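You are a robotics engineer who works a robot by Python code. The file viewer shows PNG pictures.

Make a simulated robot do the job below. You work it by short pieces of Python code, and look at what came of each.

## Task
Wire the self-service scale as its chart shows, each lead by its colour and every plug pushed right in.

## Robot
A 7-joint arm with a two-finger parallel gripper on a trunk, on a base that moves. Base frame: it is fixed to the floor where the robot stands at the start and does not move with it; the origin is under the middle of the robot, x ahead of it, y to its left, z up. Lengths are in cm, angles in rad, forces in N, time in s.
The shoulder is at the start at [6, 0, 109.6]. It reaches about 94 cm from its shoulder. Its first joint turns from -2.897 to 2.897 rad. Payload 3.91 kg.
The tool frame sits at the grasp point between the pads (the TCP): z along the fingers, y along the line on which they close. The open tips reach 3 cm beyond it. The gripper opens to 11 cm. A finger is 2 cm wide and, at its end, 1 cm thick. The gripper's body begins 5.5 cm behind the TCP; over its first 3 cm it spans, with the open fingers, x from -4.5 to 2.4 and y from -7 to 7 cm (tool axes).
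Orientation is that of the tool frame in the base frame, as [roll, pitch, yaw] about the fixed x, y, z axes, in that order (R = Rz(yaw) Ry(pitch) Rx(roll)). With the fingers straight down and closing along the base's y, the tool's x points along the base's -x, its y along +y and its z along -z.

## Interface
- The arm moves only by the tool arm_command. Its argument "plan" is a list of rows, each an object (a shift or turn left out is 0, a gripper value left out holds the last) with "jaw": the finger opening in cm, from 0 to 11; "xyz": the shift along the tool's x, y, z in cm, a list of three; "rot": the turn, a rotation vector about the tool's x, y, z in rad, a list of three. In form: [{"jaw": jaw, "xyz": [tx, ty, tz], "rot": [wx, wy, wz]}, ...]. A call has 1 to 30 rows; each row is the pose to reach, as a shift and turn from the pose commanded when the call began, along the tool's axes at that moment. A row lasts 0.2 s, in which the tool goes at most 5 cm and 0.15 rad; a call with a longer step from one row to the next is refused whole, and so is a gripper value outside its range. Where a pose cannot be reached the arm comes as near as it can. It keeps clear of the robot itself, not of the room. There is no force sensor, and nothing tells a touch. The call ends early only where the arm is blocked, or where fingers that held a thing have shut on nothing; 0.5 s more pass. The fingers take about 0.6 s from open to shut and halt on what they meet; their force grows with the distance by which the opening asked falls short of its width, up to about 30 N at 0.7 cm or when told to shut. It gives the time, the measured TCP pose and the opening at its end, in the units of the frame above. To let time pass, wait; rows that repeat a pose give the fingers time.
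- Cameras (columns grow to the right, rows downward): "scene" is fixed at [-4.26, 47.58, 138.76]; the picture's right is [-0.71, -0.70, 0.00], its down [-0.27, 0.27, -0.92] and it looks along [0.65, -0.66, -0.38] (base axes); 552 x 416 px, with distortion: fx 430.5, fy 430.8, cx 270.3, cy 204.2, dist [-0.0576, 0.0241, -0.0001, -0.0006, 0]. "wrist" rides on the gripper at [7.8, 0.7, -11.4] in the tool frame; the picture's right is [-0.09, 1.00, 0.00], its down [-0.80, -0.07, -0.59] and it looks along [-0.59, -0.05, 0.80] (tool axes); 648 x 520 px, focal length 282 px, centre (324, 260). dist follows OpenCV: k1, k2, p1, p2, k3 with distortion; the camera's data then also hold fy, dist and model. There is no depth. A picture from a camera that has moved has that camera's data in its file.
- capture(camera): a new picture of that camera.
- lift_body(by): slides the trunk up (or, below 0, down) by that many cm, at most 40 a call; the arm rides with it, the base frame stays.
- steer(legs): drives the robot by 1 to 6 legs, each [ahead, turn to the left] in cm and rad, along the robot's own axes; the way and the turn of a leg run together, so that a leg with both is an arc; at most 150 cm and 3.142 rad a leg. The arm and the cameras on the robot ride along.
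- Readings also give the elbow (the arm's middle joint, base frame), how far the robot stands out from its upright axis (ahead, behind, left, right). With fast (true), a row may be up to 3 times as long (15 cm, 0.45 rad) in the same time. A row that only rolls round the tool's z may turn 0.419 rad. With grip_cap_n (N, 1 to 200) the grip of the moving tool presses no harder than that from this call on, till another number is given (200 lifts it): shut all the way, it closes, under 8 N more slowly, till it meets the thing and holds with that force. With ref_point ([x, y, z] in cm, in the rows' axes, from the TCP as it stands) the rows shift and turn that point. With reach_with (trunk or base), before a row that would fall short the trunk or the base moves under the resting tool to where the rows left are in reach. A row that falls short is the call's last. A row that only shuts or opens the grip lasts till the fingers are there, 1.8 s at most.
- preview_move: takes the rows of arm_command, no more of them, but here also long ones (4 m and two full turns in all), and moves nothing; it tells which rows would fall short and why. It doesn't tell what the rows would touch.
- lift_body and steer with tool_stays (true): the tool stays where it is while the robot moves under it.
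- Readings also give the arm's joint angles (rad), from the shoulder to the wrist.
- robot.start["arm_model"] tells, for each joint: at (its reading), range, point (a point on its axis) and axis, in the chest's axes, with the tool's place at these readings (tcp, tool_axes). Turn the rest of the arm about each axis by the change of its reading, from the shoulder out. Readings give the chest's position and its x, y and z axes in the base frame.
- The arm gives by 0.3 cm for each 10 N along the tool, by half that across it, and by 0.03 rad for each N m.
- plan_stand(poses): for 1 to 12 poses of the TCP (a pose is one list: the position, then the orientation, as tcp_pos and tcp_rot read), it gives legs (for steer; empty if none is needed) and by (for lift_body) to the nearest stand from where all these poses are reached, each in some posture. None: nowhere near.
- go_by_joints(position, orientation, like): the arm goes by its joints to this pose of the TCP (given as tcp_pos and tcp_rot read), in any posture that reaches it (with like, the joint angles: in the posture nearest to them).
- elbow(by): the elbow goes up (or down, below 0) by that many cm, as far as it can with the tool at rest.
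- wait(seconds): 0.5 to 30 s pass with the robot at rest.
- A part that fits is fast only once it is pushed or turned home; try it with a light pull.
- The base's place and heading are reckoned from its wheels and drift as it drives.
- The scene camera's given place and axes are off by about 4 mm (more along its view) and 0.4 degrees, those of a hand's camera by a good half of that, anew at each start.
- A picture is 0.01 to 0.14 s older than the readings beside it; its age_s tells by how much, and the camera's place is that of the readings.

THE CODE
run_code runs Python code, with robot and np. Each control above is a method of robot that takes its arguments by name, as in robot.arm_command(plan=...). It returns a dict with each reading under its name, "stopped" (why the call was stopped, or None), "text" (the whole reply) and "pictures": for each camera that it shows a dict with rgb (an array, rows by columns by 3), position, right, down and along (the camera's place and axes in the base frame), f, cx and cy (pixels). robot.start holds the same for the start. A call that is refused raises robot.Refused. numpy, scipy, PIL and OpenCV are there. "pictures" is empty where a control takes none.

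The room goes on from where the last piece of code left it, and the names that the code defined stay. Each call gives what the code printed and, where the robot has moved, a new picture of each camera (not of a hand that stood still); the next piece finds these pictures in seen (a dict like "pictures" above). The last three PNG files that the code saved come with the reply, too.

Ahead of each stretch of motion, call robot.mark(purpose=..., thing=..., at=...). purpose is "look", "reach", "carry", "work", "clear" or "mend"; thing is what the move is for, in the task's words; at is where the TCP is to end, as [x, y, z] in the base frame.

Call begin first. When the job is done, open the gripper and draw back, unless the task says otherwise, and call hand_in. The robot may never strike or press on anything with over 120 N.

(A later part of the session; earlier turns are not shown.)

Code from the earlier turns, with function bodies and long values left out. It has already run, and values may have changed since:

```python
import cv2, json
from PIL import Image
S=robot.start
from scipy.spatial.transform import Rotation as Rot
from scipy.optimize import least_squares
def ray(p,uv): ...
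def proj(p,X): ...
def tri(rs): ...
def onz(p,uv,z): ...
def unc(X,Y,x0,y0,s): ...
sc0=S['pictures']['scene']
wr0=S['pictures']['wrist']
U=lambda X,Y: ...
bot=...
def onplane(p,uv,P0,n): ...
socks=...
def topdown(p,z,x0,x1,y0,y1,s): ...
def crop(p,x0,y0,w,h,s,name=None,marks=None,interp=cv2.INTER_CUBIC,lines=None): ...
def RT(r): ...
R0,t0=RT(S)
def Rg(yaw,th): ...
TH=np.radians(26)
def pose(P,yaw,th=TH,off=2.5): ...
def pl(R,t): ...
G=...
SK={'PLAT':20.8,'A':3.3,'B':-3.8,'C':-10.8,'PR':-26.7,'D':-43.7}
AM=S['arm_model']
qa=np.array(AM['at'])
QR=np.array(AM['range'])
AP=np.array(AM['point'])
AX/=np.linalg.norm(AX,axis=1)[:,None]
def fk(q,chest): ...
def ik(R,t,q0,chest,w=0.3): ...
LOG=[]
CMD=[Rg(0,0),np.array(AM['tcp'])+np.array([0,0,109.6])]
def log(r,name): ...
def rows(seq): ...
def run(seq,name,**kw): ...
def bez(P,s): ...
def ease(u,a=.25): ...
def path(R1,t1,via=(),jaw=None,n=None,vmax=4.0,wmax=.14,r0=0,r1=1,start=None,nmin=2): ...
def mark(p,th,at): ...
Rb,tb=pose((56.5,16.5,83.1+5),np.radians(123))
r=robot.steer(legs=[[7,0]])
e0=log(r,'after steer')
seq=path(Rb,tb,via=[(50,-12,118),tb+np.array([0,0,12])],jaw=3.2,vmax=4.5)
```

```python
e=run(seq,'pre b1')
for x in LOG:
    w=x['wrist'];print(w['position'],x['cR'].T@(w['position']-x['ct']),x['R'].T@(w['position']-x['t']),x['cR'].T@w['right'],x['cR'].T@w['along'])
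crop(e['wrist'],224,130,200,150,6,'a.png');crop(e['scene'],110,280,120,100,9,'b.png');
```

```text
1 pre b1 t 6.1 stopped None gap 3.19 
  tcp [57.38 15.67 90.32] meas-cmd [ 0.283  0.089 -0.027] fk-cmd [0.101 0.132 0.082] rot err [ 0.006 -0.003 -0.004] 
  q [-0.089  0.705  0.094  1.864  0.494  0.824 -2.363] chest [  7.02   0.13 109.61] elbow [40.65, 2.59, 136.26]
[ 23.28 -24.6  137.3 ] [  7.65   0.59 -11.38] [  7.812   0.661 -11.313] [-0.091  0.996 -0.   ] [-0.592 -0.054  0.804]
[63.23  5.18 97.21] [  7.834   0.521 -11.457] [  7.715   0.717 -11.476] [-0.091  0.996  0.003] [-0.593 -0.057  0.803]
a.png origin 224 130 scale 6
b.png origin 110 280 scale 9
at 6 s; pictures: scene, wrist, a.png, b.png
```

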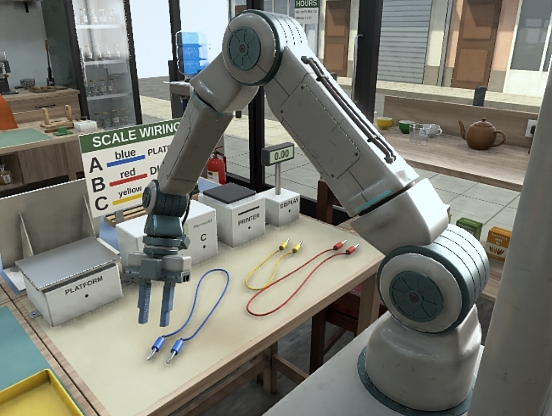

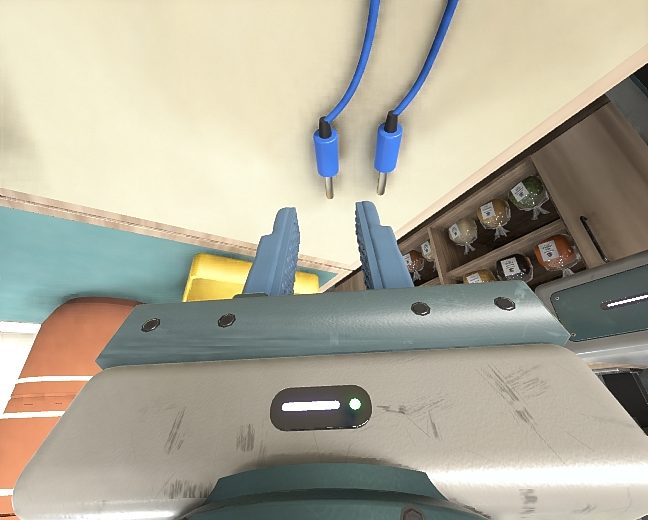

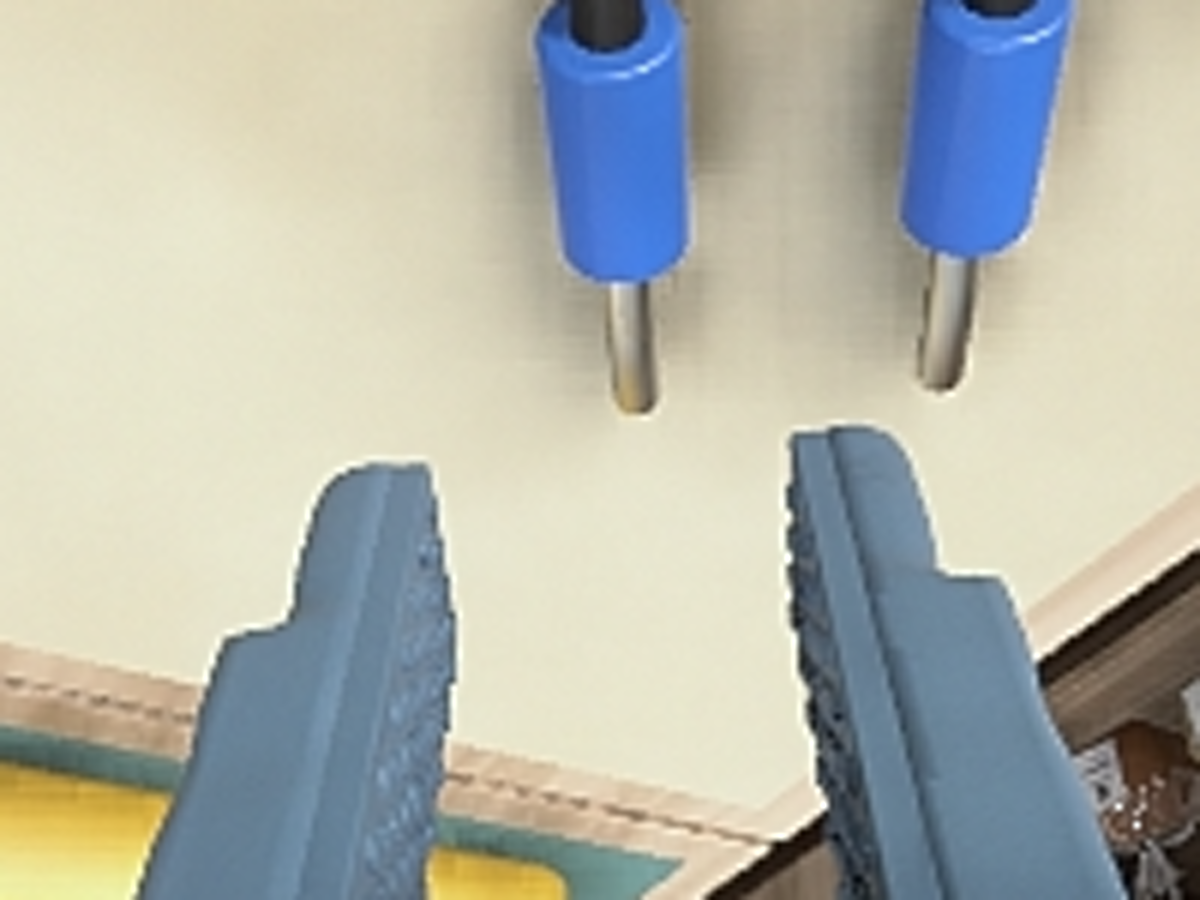

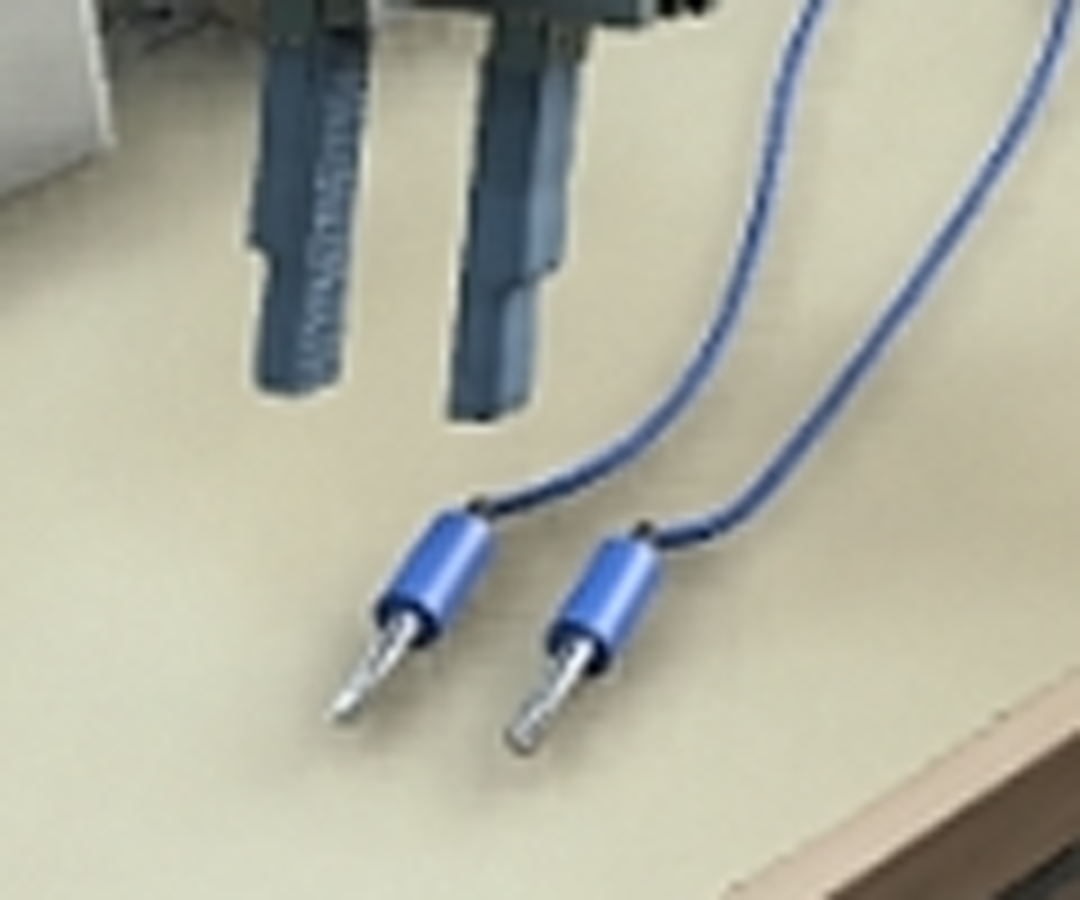

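```python
def grid(p,x0,y0,w,h,s,step=5,**kw):
    im=crop(p,x0,y0,w,h,s,**kw).copy()
    x0=int(max(0,min(x0,p['rgb'].shape[1]-w)));y0=int(max(0,min(y0,p['rgb'].shape[0]-h)))
    for u in range(x0,x0+w):
        if u%step==0:
            X=int((u-x0+.5)*s);cv2.line(im,(X,0),(X,8),(255,0,0),1)
            if u%(2*step)==0:cv2.putText(im,str(u),(X-14,22),0,.45,(255,0,0),1)
            for v in range(y0,y0+h):
                if v%step==0:cv2.circle(im,(X,int((v-y0+.5)*s)),1,(255,0,0),-1)
    for v in range(y0,y0+h):
        if v%step==0:
            Y=int((v-y0+.5)*s);cv2.line(im,(0,Y),(8,Y),(255,0,0),1)
            if v%(2*step)==0:cv2.putText(im,str(v),(10,Y+5),0,.45,(255,0,0),1)
    return im
def save(name,*ims): Image.fromarray(np.hstack(ims)).save(name)
save('a.png',grid(wr0,200,200,50,55,14),grid(wr0,405,183,50,55,14))
save('b.png',grid(e['wrist'],270,105,140,115,9))
save('c.png',grid(sc0,420,105,60,40,12),grid(LOG[0]['wrist'],500,190,55,40,12))
```

```text
at 6 s; pictures: a.png, b.png, c.png
```

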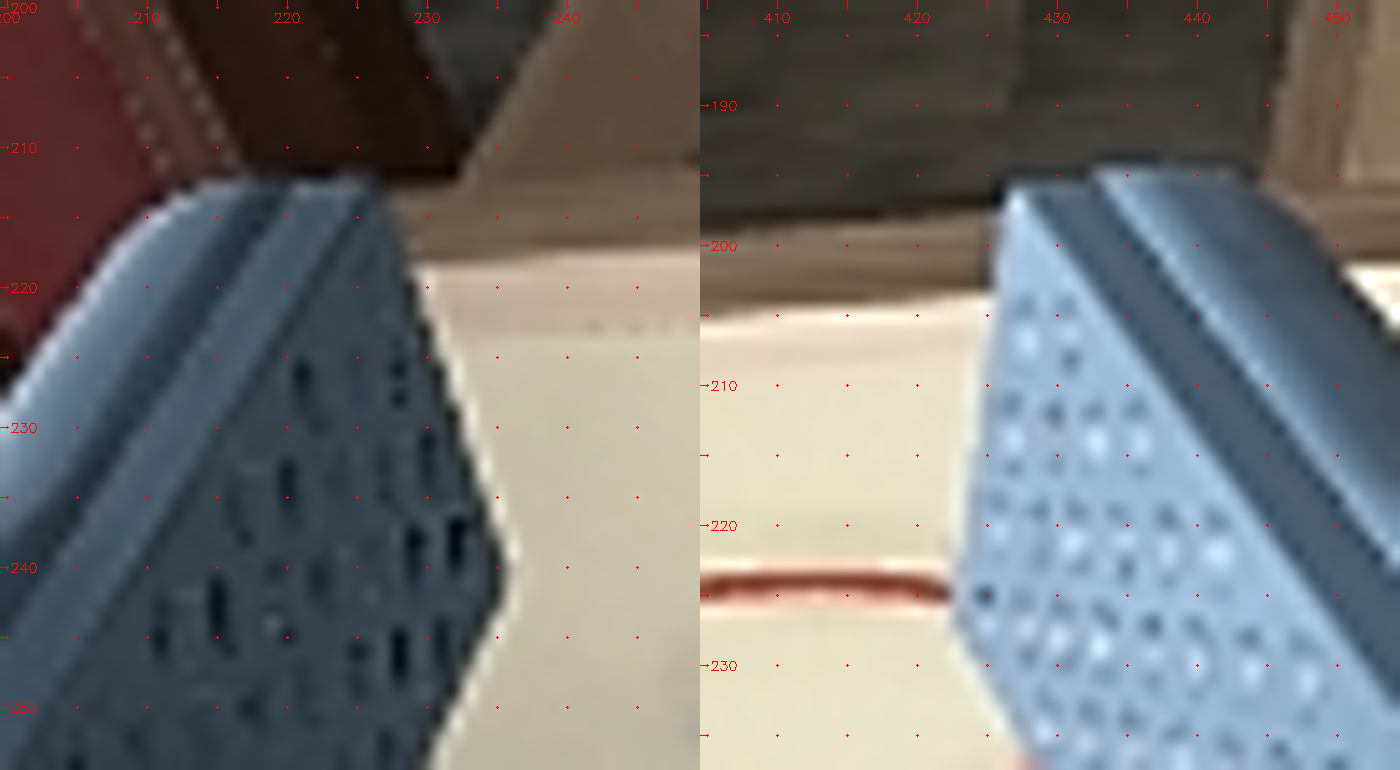

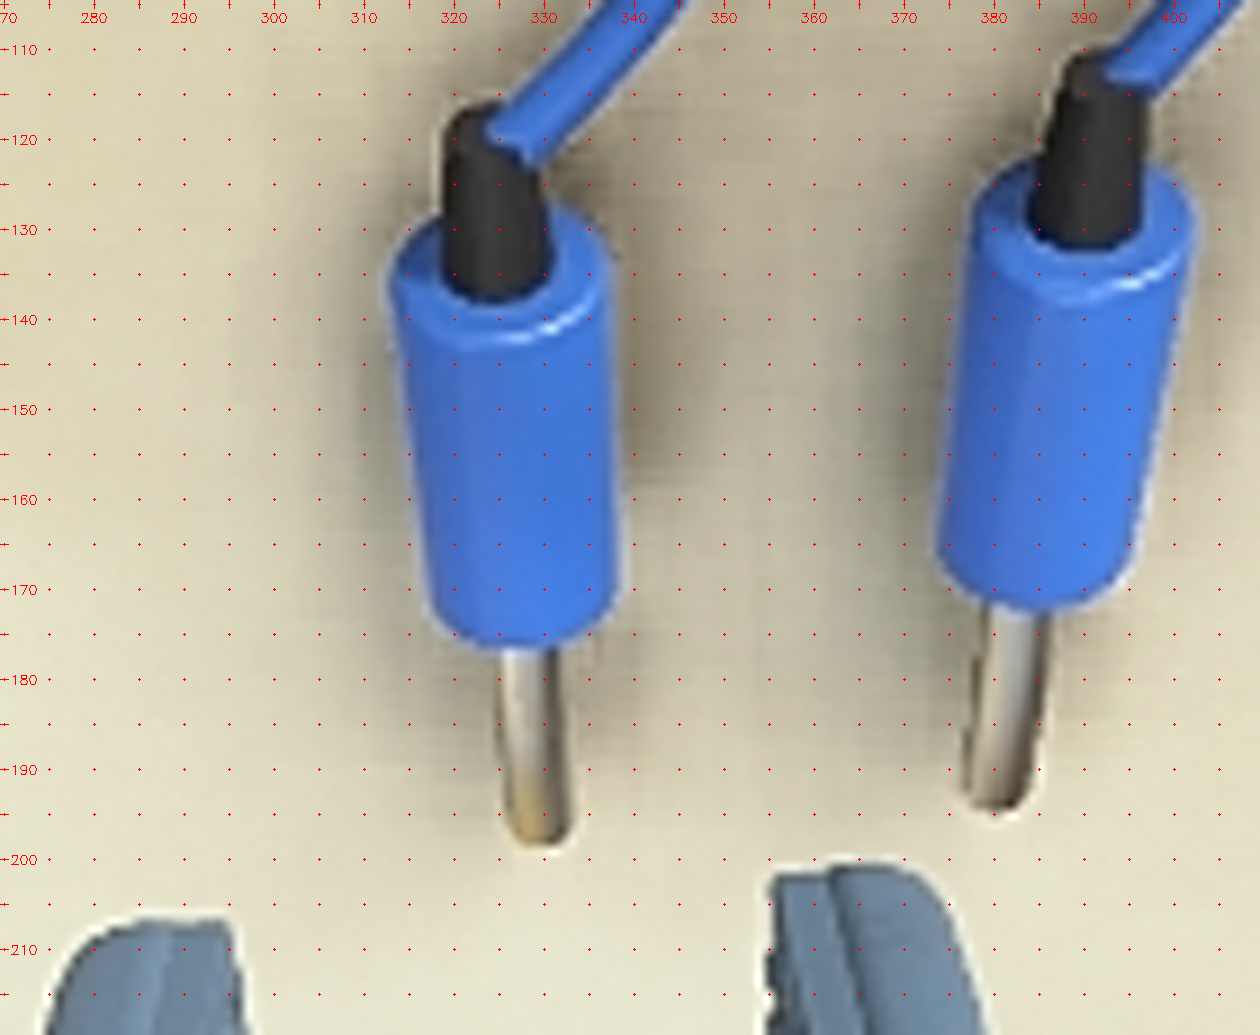

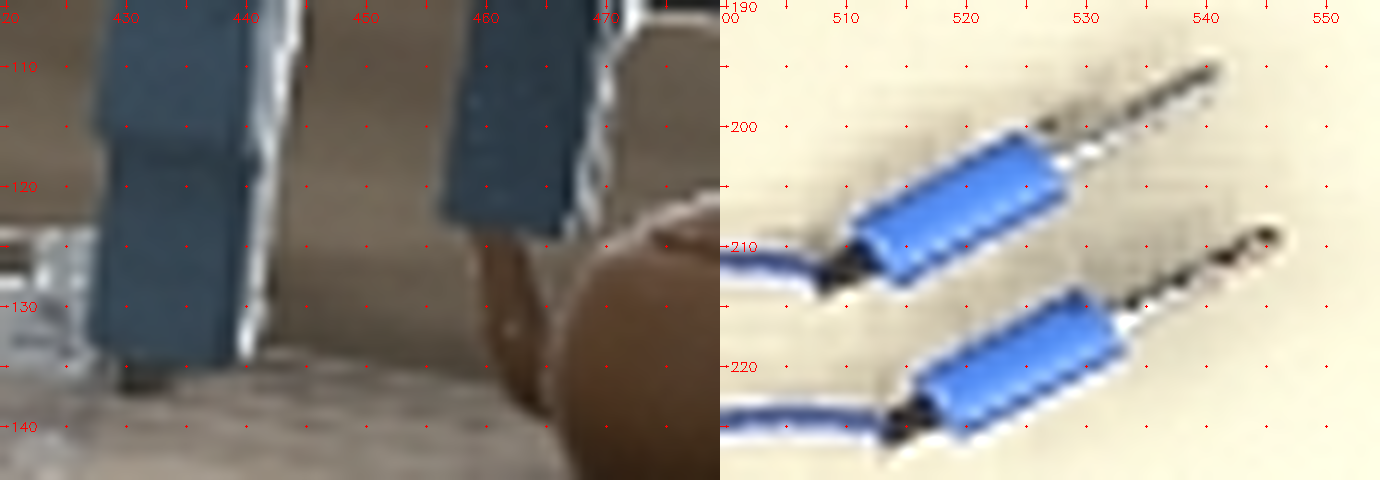

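```python
from scipy import ndimage as ndi
a5=np.radians(5.03);p36=np.radians(36.55)
Wr=np.array([-np.sin(a5),np.cos(a5),0]);Wa=np.array([-np.sin(p36)*np.cos(a5),-np.sin(p36)*np.sin(a5),np.cos(p36)]);WR=np.stack([Wr,np.cross(Wa,Wr),Wa],1);WP=np.array([7.8,.69,-11.41])
def wcam(R,t,d=np.zeros(6),rgb=None):
    M=R@Rot.from_rotvec(d[3:]).as_matrix()@WR
    return dict(position=t+R@(WP+d[:3]),right=M[:,0],down=M[:,1],along=M[:,2],f=281.5,cx=323.5,cy=259.5,rgb=rgb)
def scam(d=np.zeros(6),rgb=None):
    M=Rot.from_rotvec(d[3:]).as_matrix();c=dict(sc0);c['position']=sc0['position']+d[:3];c['rgb']=rgb
    for k in('right','down','along'):c[k]=M@sc0[k]
    return c
def chroma(rgb,col):
    a=rgb.astype(float);r,g,b=a[...,0],a[...,1],a[...,2]
    return {'b':b-r,'r':r-g,'y':(r+g)/2-b}[col]
def contour(rgb,col,uv,rad,lev,openr=1.5,s=6):
    x0=int(uv[0]-rad);y0=int(uv[1]-rad)
    c=cv2.resize(chroma(rgb[y0:y0+2*rad,x0:x0+2*rad],col),None,fx=s,fy=s,interpolation=cv2.INTER_LINEAR)
    m=(c>lev).astype(np.uint8);k=int(openr*s)*2+1
    m=cv2.morphologyEx(m,cv2.MORPH_OPEN,cv2.getStructuringElement(cv2.MORPH_ELLIPSE,(k,k)))
    lab,_=ndi.label(m);l=lab[int((uv[1]-y0+.5)*s),int((uv[0]-x0+.5)*s)];assert l>0
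    cs=max(cv2.findContours((lab==l).astype(np.uint8),cv2.RETR_EXTERNAL,cv2.CHAIN_APPROX_NONE)[0],key=len)
    hull=cv2.convexHull(cs);P=cs[:,0].astype(float)
    P=P[[cv2.pointPolygonTest(hull,tuple(p),True)<.5*s for p in P]]
    P=(P+.5)/s-.5+[x0,y0]
    return P[np.linspace(0,len(P)-1,40).astype(int)]
ANG=np.linspace(0,2*np.pi,32,endpoint=False)
def axis(yaw,pitch=0): return np.array([np.cos(yaw)*np.cos(pitch),np.sin(yaw)*np.cos(pitch),np.sin(pitch)])
def rings(C,a,prof):
    u=np.cross(a,[0.01,0.02,1.]);u/=np.linalg.norm(u);v=np.cross(a,u);cir=np.outer(np.cos(ANG),u)+np.outer(np.sin(ANG),v)
    return np.vstack([C+a*s+r*cir for s,r in prof])
def body(C,a,rb,Lb,bv=.07): return rings(C,a,[(-Lb/2,rb-bv),(-Lb/2+bv,rb),(Lb/2-bv,rb),(Lb/2,rb-bv)])
from scipy.spatial import ConvexHull
def sdist(uv,P):
    E=ConvexHull(uv).equations;return (P@E[:,:2].T+E[:,2]).max(1)
def hullline(uv):
    h=ConvexHull(uv).vertices;return uv[np.r_[h,h[0]]]
CH=np.array([7.02,.06,109.61])
for x in LOG:
    Rq,tq,_=fk(x['q'],CH);w=x['wrist'];Rc=np.stack([w['right'],w['down'],w['along']],1)@WR.T
    print(x['t']-tq,w['position']-Rq@WP-tq,x['ct']-tq,'rot*1000',*[1000*Rot.from_matrix(A@Rq.T).as_rotvec() for A in(x['R'],Rc,x['cR'])])
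Rs,ts,_=fk(np.array(S['joint angles']),np.array([0,0,109.6]))
views=[(Rs,ts,wr0['rgb']),(*fk(LOG[0]['q'],CH)[:2],LOG[0]['wrist']['rgb']),(*fk(LOG[1]['q'],CH)[:2],LOG[1]['wrist']['rgb'])]
obs=[]
for k,uvs,tips in[(0,[(513.6,247.4),(524.5,219.5),(326,155),(158,344)],[(533.1,237.9),(546,209.2),(329.4,196.6),(147.4,358.8)]),(1,[(508.4,235.9),(519.5,207),(387,150),(177,347)],[(528.9,226.4),(541,195.6),(380.2,192.6),(167.5,361.6)])]:
    for i,uv in enumerate(uvs):
        obs.append((k,i,contour(views[i][2] if i<3 else LOG[1]['scene']['rgb'],'b',uv,40 if i==2 else 16,55 if i<3 else 42),np.array(tips[i])))
FW=[((1,-5.5),(226.3,212.0)),((-1,-5.5),(235.9,241.2)),((1,5.5),(426.5,195.4)),((-1,5.5),(422.3,226.5)),((1,-1.6),(295,206.7)),((1,1.6),(355.3,201.7))]
FS=[(0,(-1,-5.5),(456.2,122.8)),(0,(1,-5.5),(466.3,124.4)),(2,(-1,1.6),(159.4,325.8))]
def fpt(a,w,d): return np.array([a[0]*w,a[1]+np.sign(a[1])*d,3.0])
def res(x,show=False):
    dw,ds=x[:6],x[6:12];w,d,rb,Lb,Lt,z=x[12:18];P=x[18:24].reshape(2,3);dv=x[24:42].reshape(3,6)
    V=[(Rot.from_rotvec(dv[i,3:]).as_matrix()@views[i][0],views[i][1]+dv[i,:3]) for i in range(3)]
    cams=[wcam(*V[i],dw) for i in range(3)]+[scam(ds)]
    r=[dw[:3]/.22,dw[3:]/.004,ds[:3]/.45,ds[3:]/.007,[(w-.97)/.05,(d-.05)/.1],(dv[:,:3]/.08).ravel(),(dv[:,3:]/.0015).ravel()]
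    c0=wcam(np.eye(3),np.zeros(3),dw)
    for a,uv in FW:r.append((proj(c0,fpt(a,w,d))-uv)/.4)
    for i,a,uv in FS:r.append((proj(cams[3],V[i][0]@fpt(a,w,d)+V[i][1])-uv)/.5)
    for k,i,C,tip in obs:
        c=np.r_[P[k,:2],z];a=axis(P[k,2])
        sd=sdist(proj(cams[i],body(c,a,rb,Lb)),C);r.append((sd-.8*sd.mean())/.8)
        r.append((proj(cams[i],c+a*Lt)-tip)/.5)
        if show:print(k,i,sd.mean().round(2),sd.std().round(2),r[-1]*.5)
    if show:print(r[7:16])
    return np.concatenate(r)
x0=np.r_[np.zeros(12),.97,.05,.75,3,4.2,83.1,56.5,16.5,2.15,53.3,14.4,2.15,np.zeros(18)]
s=least_squares(res,x0,x_scale='jac',diff_step=None);x=s.x;res(x,True)
sd=np.sqrt(np.diag(np.linalg.inv(s.jac.T@s.jac)))
print('dw',x[:6],sd[:6],'\nds',x[6:12],sd[6:12],'\nw,d,rb,Lb,Lt,z',x[12:18],sd[12:18],'\nP',x[18:24],sd[18:24],'\n',x[24:].reshape(3,6))
DW,DS=x[:6].copy(),x[6:12].copy();X1=x.copy()
```

```text
[ 0.205 -0.141  0.06 ] [ 0.202 -0.162 -0.032] [ 0.055 -0.051 -0.   ] rot*1000 [-0.643  0.859 -0.208] [ 0.157  1.469 -1.669] [-0.052 -0.141  1.385]
[ 0.182  0.027 -0.109] [ 0.114  0.02  -0.045] [-0.101 -0.062 -0.082] rot*1000 [ 3.294 -0.375 -1.547] [-2.035  2.006 -2.06 ] [-2.626  2.845  2.511]
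0 0 -0.13 0.17 [-0.037 -0.047]
0 1 -0.16 0.14 [-0.322 -0.088]
0 2 0.3 0.28 [0.039 0.431]
0 3 -0.46 0.64 [ 0.81  -0.919]
1 0 -0.17 0.16 [-0.384 -0.415]
1 1 -0.06 0.12 [ 0.155 -0.121]
1 2 0.26 0.3 [-0.253  0.607]
1 3 -0.45 0.7 [ 0.34  -0.485]
[array([0.576, 0.357]), array([ 0.061, -0.56 ]), array([0.366, 0.632]), array([0.241, 0.426]), array([-0.664, -0.444]), array([-0.734, -0.36 ]), array([-0.297, -0.094]), array([ 0.778, -0.067]), array([0.25 , 0.246])]
dw [-0.012 -0.149 -0.002 -0.     0.001  0.001] [0.048 0.034 0.062 0.002 0.002 0.002] 
ds [-0.686  0.442  0.213  0.004 -0.001 -0.007] [0.294 0.282 0.322 0.003 0.003 0.004] 
w,d,rb,Lb,Lt,z [ 0.973  0.082  0.707  2.755  4.284 82.937] [0.011 0.02  0.024 0.034 0.033 0.099] 
P [56.534 16.2    2.126 53.279 14.133  2.134] [0.077 0.089 0.007 0.079 0.084 0.007] 
 [[-0.012  0.052 -0.022  0.     0.001  0.001]
 [ 0.034 -0.038 -0.01  -0.001 -0.    -0.001]
 [-0.    -0.028  0.025  0.     0.    -0.   ]]
at 6 s; pictures: none, as the robot has not moved
```

```python
Z0=2.84;FWD=0.12
def gpose(P,yaw,th=TH):
    R=Rg(yaw,th);return R,np.array(P,float)-FWD*axis(yaw)-R[:,2]*Z0
def tocmd(R,t,Re,te):
    return R@Re.T@CMD[0], t+CMD[1]-te
Re,te=views[2][0],views[2][1]+X1[36:39]
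Rt,tt=tocmd(*gpose((56.534,16.2,82.97),2.128),Re,te)
mark('reach','blue lead, first plug',tt)
e=run(path(Rt,tt,n=5),'at b1')
save('a.png',grid(e['wrist'],270,170,140,115,9));crop(e['scene'],110,290,120,100,9,'b.png');
```

```text
2 at b1 t 7.6 stopped None gap 3.19 
  tcp [57.5  14.84 85.25] meas-cmd [ 0.345 -0.167 -0.165] fk-cmd [ 0.023  0.154 -0.124] rot err [ 0.006 -0.     0.002] 
  q [-0.059  0.815  0.117  1.854  0.504  0.737 -2.409] chest [  7.04   0.13 109.61] elbow [43.4, 2.42, 132.94]
b.png origin 110 290 scale 9
at 8 s; pictures: scene, wrist, a.png, b.png
```

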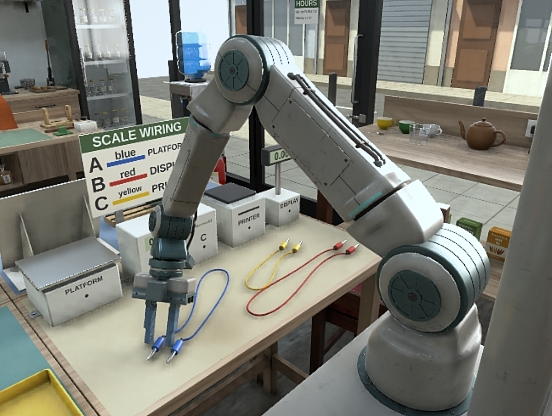

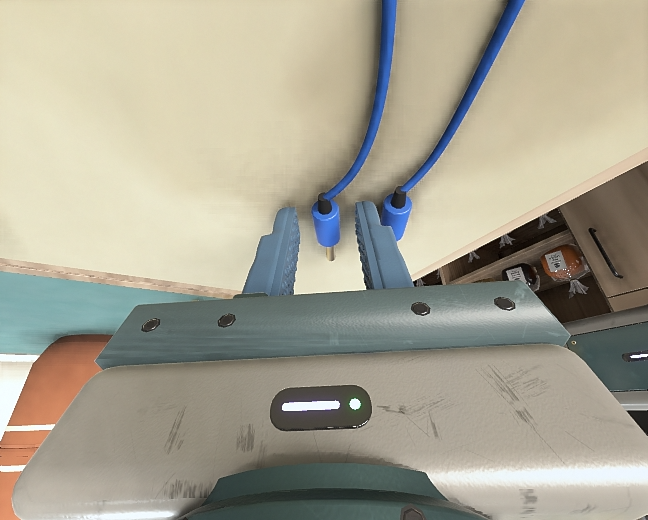

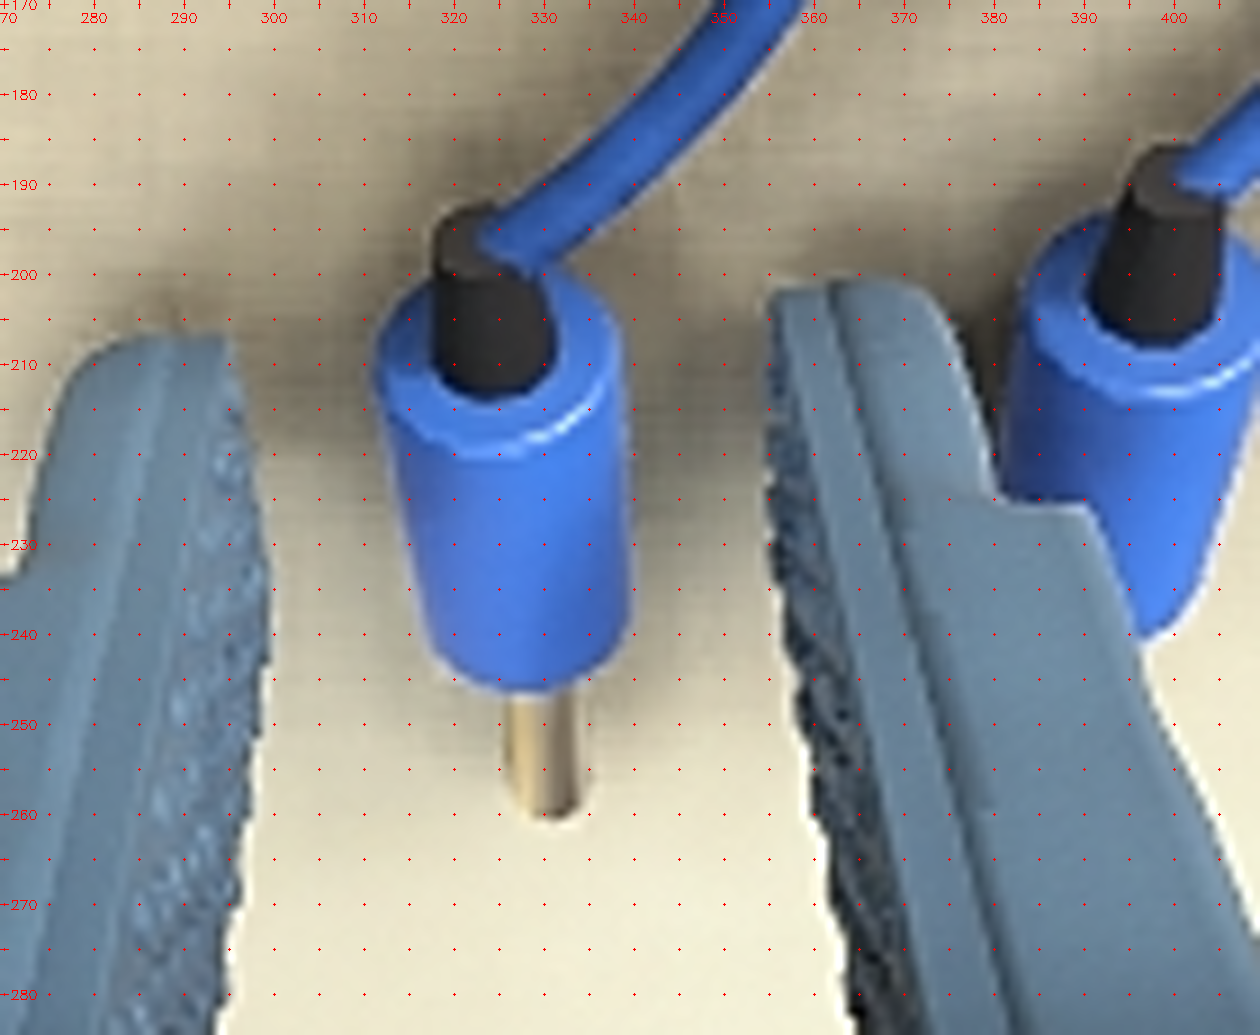

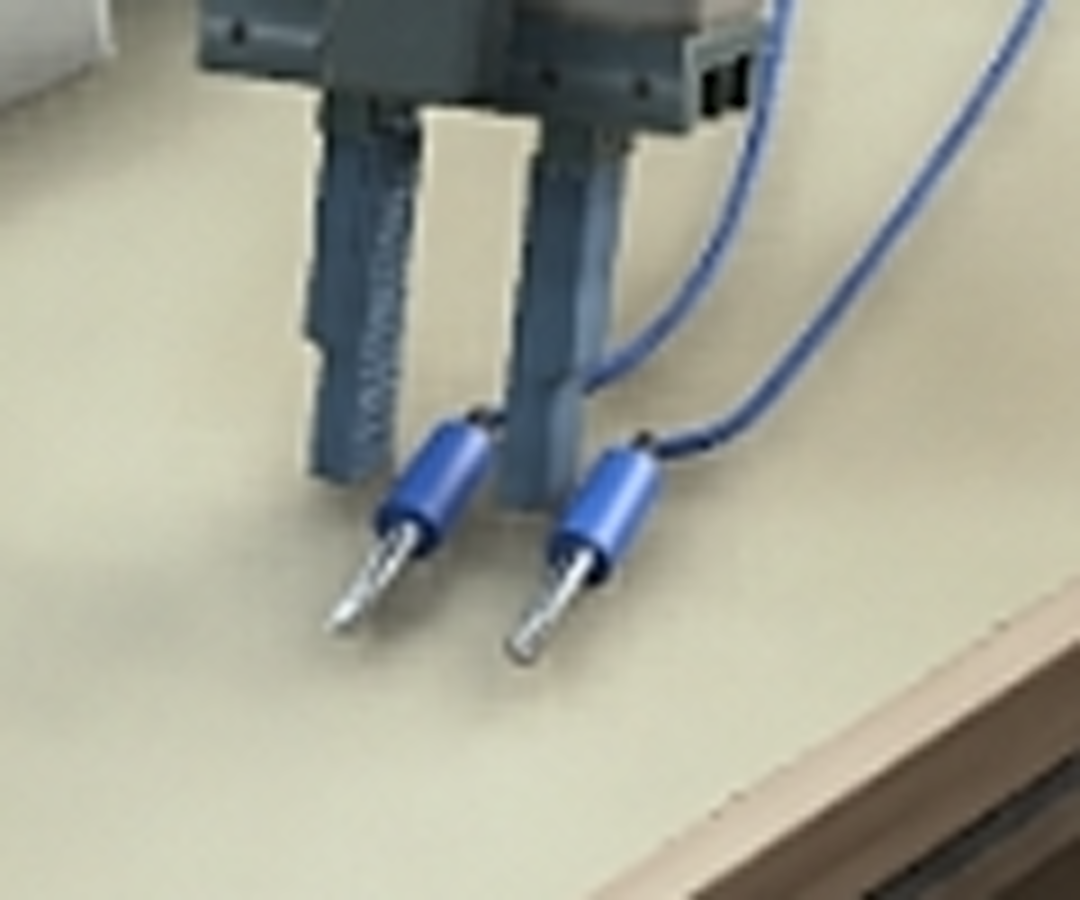

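```python
def est(e):
    ch=CH.copy()
    if abs(e['chest'][2]-ch[2])>.3: ch[2]=e['chest'][2]
    R,t,_=fk(e['q'],ch);return R,t
# plug size as the near view sees it
C1=contour(LOG[1]['wrist']['rgb'],'b',(326,155),40,55);C1b=contour(LOG[1]['wrist']['rgb'],'b',(387,150),40,55);C2=contour(e['wrist']['rgb'],'b',(327,232),40,75)
C1=contour(LOG[1]['wrist']['rgb'],'b',(326,155),40,75)
c1=wcam(views[2][0],views[2][1]+X1[36:39],DW)
f=lambda x:np.r_[sdist(proj(c1,body(np.r_[x[:2],82.937],axis(x[2]),x[3],x[4])),C1),proj(c1,np.r_[x[:2],82.937]+axis(x[2])*x[5])-(329.4,196.6)]
s=least_squares(f,[56.5,16.2,2.13,.7,2.8,4.3]);print(s.x,s.fun.std());RB,LB,LT=s.x[3:]
R,t=est(e);c2=wcam(R,t,DW)
f=lambda x:np.r_[sdist(proj(c2,body(x[:3],axis(x[3]),RB,LB)),C2),proj(c2,x[:3]+axis(x[3])*LT)-(330.6,257.6)]
s=least_squares(f,[56.5,16.2,82.9,2.13]);print(s.x,s.fun.std(),'tool',R.T@(s.x[:3]-t),'low corner',R@[1,0,3]+t)
f=lambda x:np.r_[sdist(proj(c2,body(x[:3],axis(x[3]),x[4],x[5])),C2),sdist(proj(c1,body(x[:3],axis(x[3]),x[4],x[5])),C1)]
s=least_squares(f,[56.5,16.2,82.9,2.13,.7,2.8]);print(s.x,s.fun.std())
```

```text
[56.527 16.2    2.131  0.689  2.843  4.226] 0.203294346822402
[56.301 16.412 82.743  2.125] 0.3461078986380155 tool [-0.285  0.013  2.982] low corner [56.925 15.453 82.158]
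[56.416 16.296 82.819  2.128  0.692  2.844] 0.6793582759230137
at 8 s; pictures: none, as the robot has not moved
```

```python
def plugl(c,C,a): return [hullline(proj(c,body(C,a,RB,LB))),hullline(proj(c,rings(C,a,[(LB/2,.29),(LT-.1,.29),(LT,.22)])))]
Pb=np.array([56.527,16.2,82.937])
save('a.png',crop(LOG[1]['wrist'],300,115,55,90,11,marks=C1,lines=plugl(c1,Pb,axis(2.131))),crop(e['wrist'],300,180,55,90,11,marks=C2,lines=plugl(c2,Pb,axis(2.131))))
print(e['wrist']['rgb'][228,308:346].T);print(LOG[1]['wrist']['rgb'][155,308:346].T)
```

```text
[[172 165 160 161 157 156 147  99  81  81  76  77  78  78  81  79  81  79  78  78  77  74  73  69  68  66  67  66  65  67  74 105 116 134 133 138
  138 143]
 [168 161 157 157 153 154 151 113 105 110 109 113 116 119 124 124 128 128 130 131 131 130 129 125 123 120 118 113 109 106 105 123 121 133 131 134
  135 140]
 [150 145 141 140 138 148 167 158 170 185 188 195 201 207 215 217 224 226 229 232 233 232 232 227 224 219 215 207 198 188 174 167 132 125 118 122
  122 126]]
[[179 172 162 158 152 150 148 137  79  70  66  67  67  70  74  72  72  71  70  68  67  68  65  65  63  65  64  67  69  85 129 136 137 144 148 153
  158 163]
 [174 167 158 155 149 149 150 146 100 102 103 105 107 111 116 115 118 118 119 118 118 121 119 119 118 120 119 119 116 118 141 134 130 137 141 146
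  152 157]
 [156 150 142 140 134 136 150 174 156 173 181 187 192 197 202 203 207 208 211 211 212 215 213 214 214 216 215 213 204 186 174 133 113 117 121 126
  132 136]]
at 8 s; pictures: a.png
```

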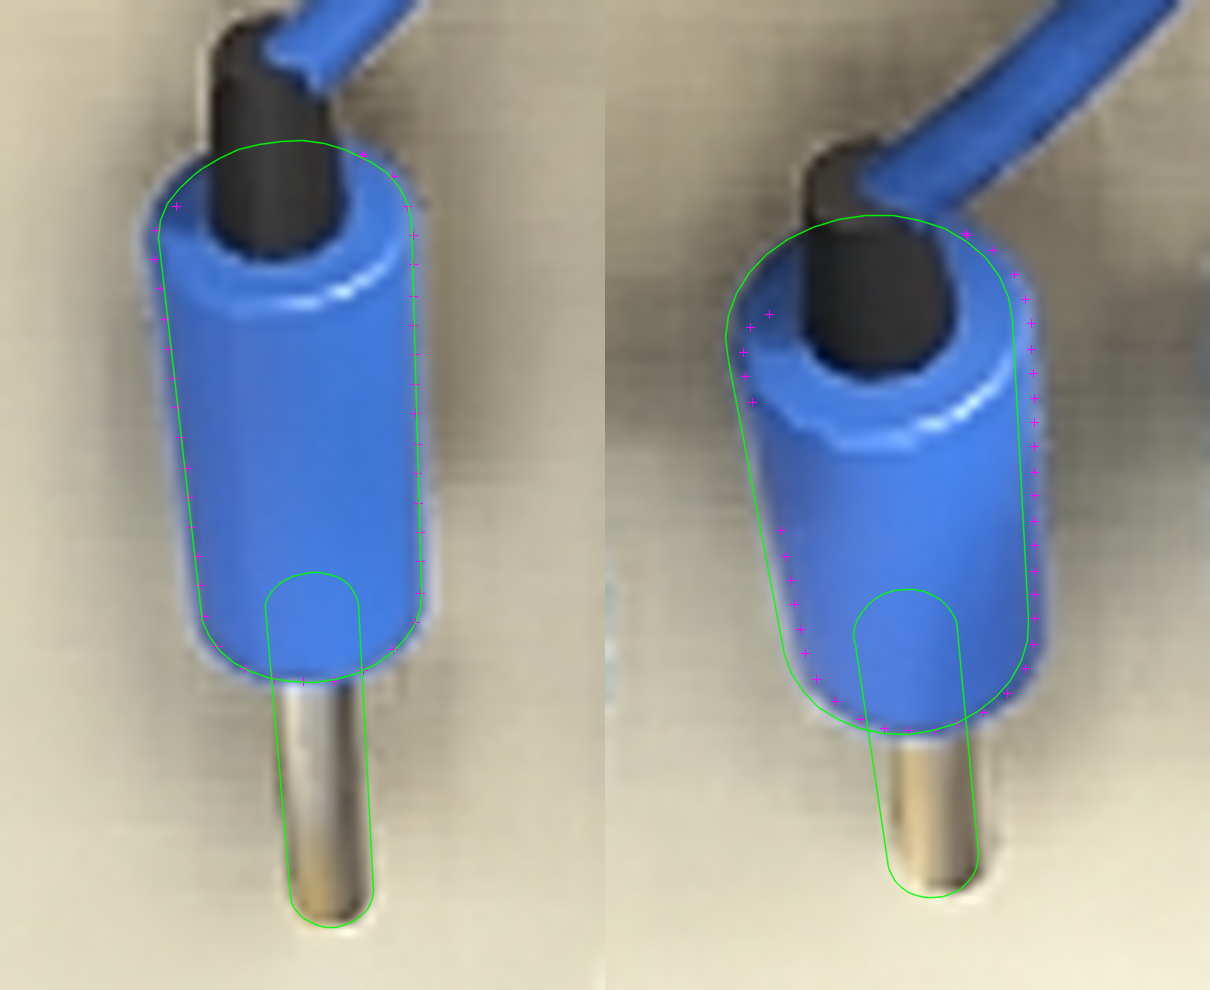

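```python
sc=scam(DS)
B={k:onz(sc,U(*v),82.19) for k,v in bot.items()};print(B)
XF=np.mean([b[0] for b in B.values()])
SP={k:onplane(sc,U(*uv),np.array([XF,0,0]),np.array([1.,0,0])) for k,(uv,b) in socks.items()};print(SP)
e=run([(CMD[0],CMD[1]+[0,0,.05],0)],'grip b1')
save('a.png',grid(e['wrist'],270,170,140,115,9))
```

```text
{'platL': array([77.318, 28.588, 82.19 ]), 'platR': array([77.028, 12.952, 82.19 ]), 'mainL': array([77.05 ,  7.625, 82.19 ]), 'mainR': array([ 77.404, -15.561,  82.19 ]), 'prL': array([ 76.845, -20.292,  82.19 ]), 'prR': array([ 76.699, -32.832,  82.19 ]), 'dL': array([ 76.712, -38.798,  82.19 ]), 'dR': array([ 76.51 , -48.275,  82.19 ])}
{'PLAT': array([76.946, 20.872, 86.218]), 'A': array([76.946,  3.365, 86.103]), 'B': array([76.946, -3.7  , 86.063]), 'C': array([ 76.946, -10.75 ,  86.046]), 'PR': array([ 76.946, -26.786,  86.002]), 'D': array([ 76.946, -43.9  ,  85.865])}
3 grip b1 t 8.4 stopped None gap 1.38 
  tcp [57.47 14.85 85.29] meas-cmd [ 0.315 -0.157 -0.175] fk-cmd [ 0.09   0.075 -0.057] rot err [-0.     0.004  0.003] 
  q [-0.065  0.813  0.11   1.85   0.499  0.744 -2.398] chest [  7.03   0.13 109.61] elbow [43.22, 2.48, 133.05]
at 8 s; pictures: scene, wrist, a.png
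```

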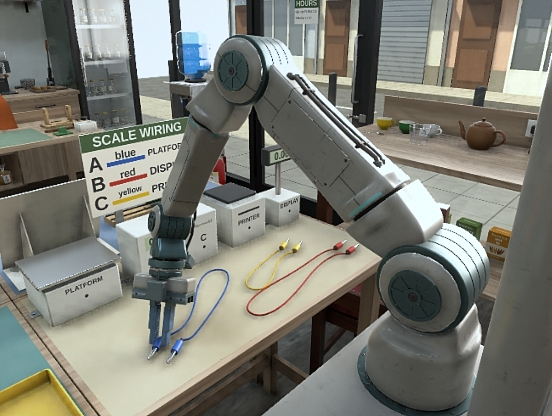

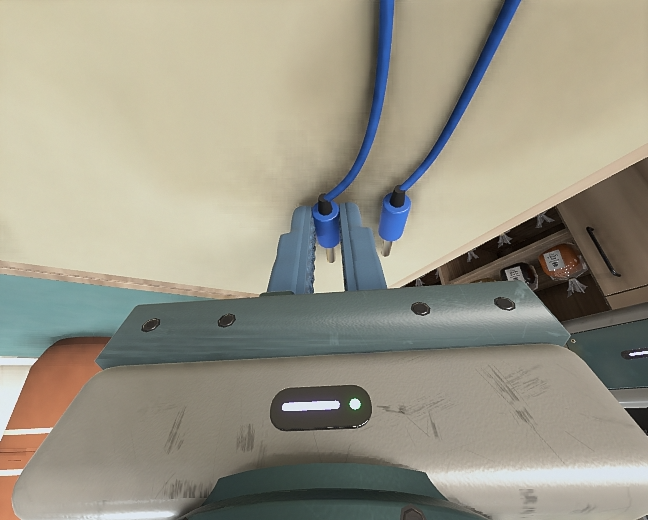

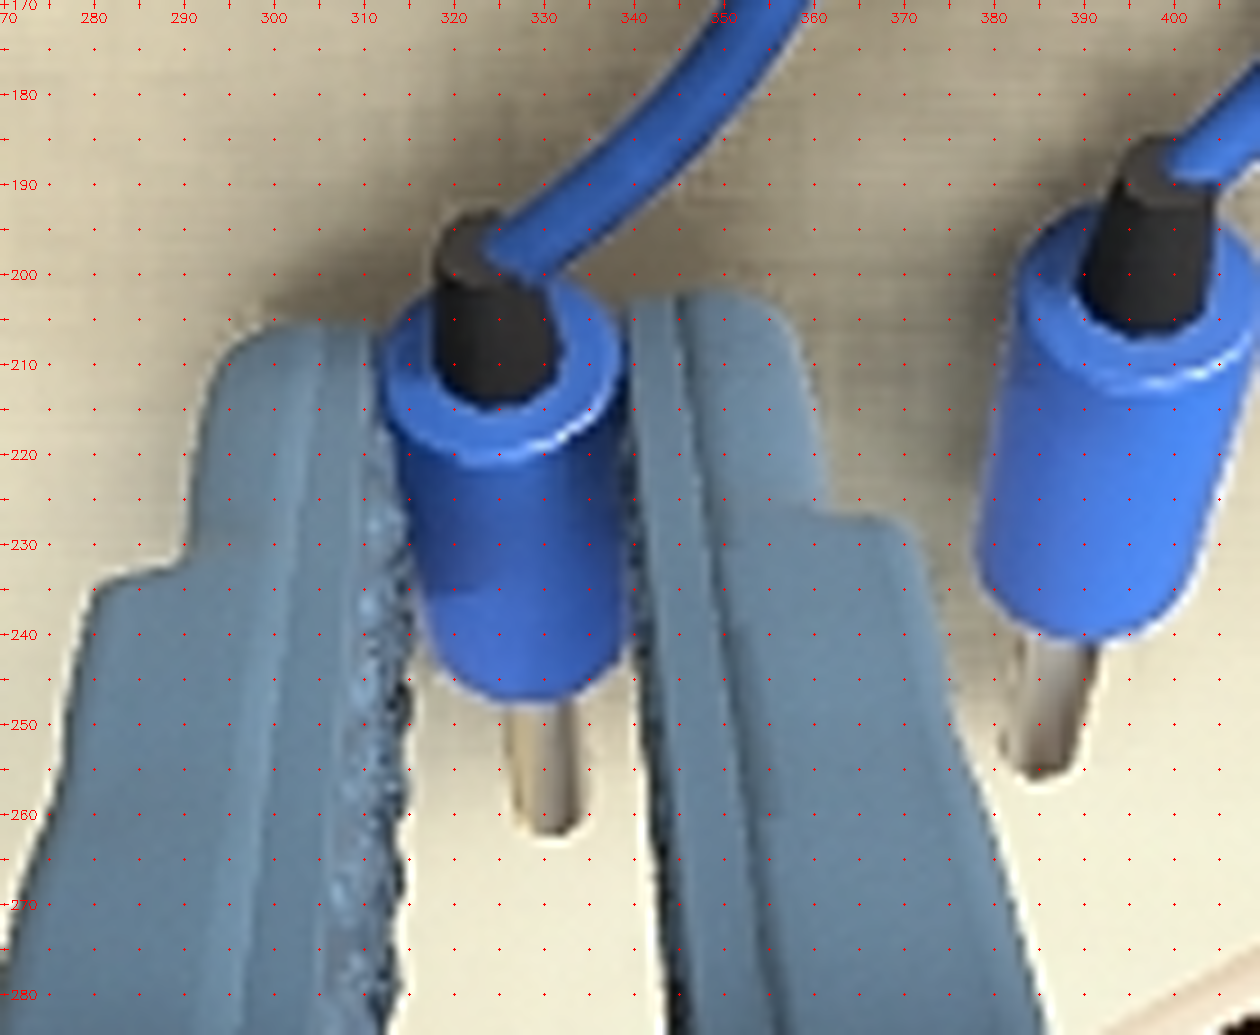

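```python
Rt,tt=gpose((70.3,3.25,86.1),0)
mark('carry','blue lead, plug for socket A',tt)
seq=path(Rt,tt,via=[CMD[1]+[0,0,8],tt+[-5,2,3]],r0=.08,r1=1)
print(len(seq));pv=robot.preview_move(plan=rows(seq))['text'];print(pv)
if 'every row' in pv:
    e=run(seq,'pre A')
    save('a.png',grid(e['wrist'],270,180,140,115,9));save('b.png',grid(e['scene'],130,230,100,80,12))
```

```text
20
every row is in reach
4 pre A t 12.6 stopped None gap 1.38 
  tcp [69.16  3.16 88.65] meas-cmd [ 0.225 -0.09  -0.003] fk-cmd [ 0.076  0.004 -0.002] rot err [-0.001 -0.003 -0.002] 
  q [-0.265  0.716 -0.244  1.958  1.339  0.113 -1.197] chest [  7.13  -0.09 109.68] elbow [39.9, 6.47, 135.84]
at 13 s; pictures: scene, wrist, a.png, b.png
```

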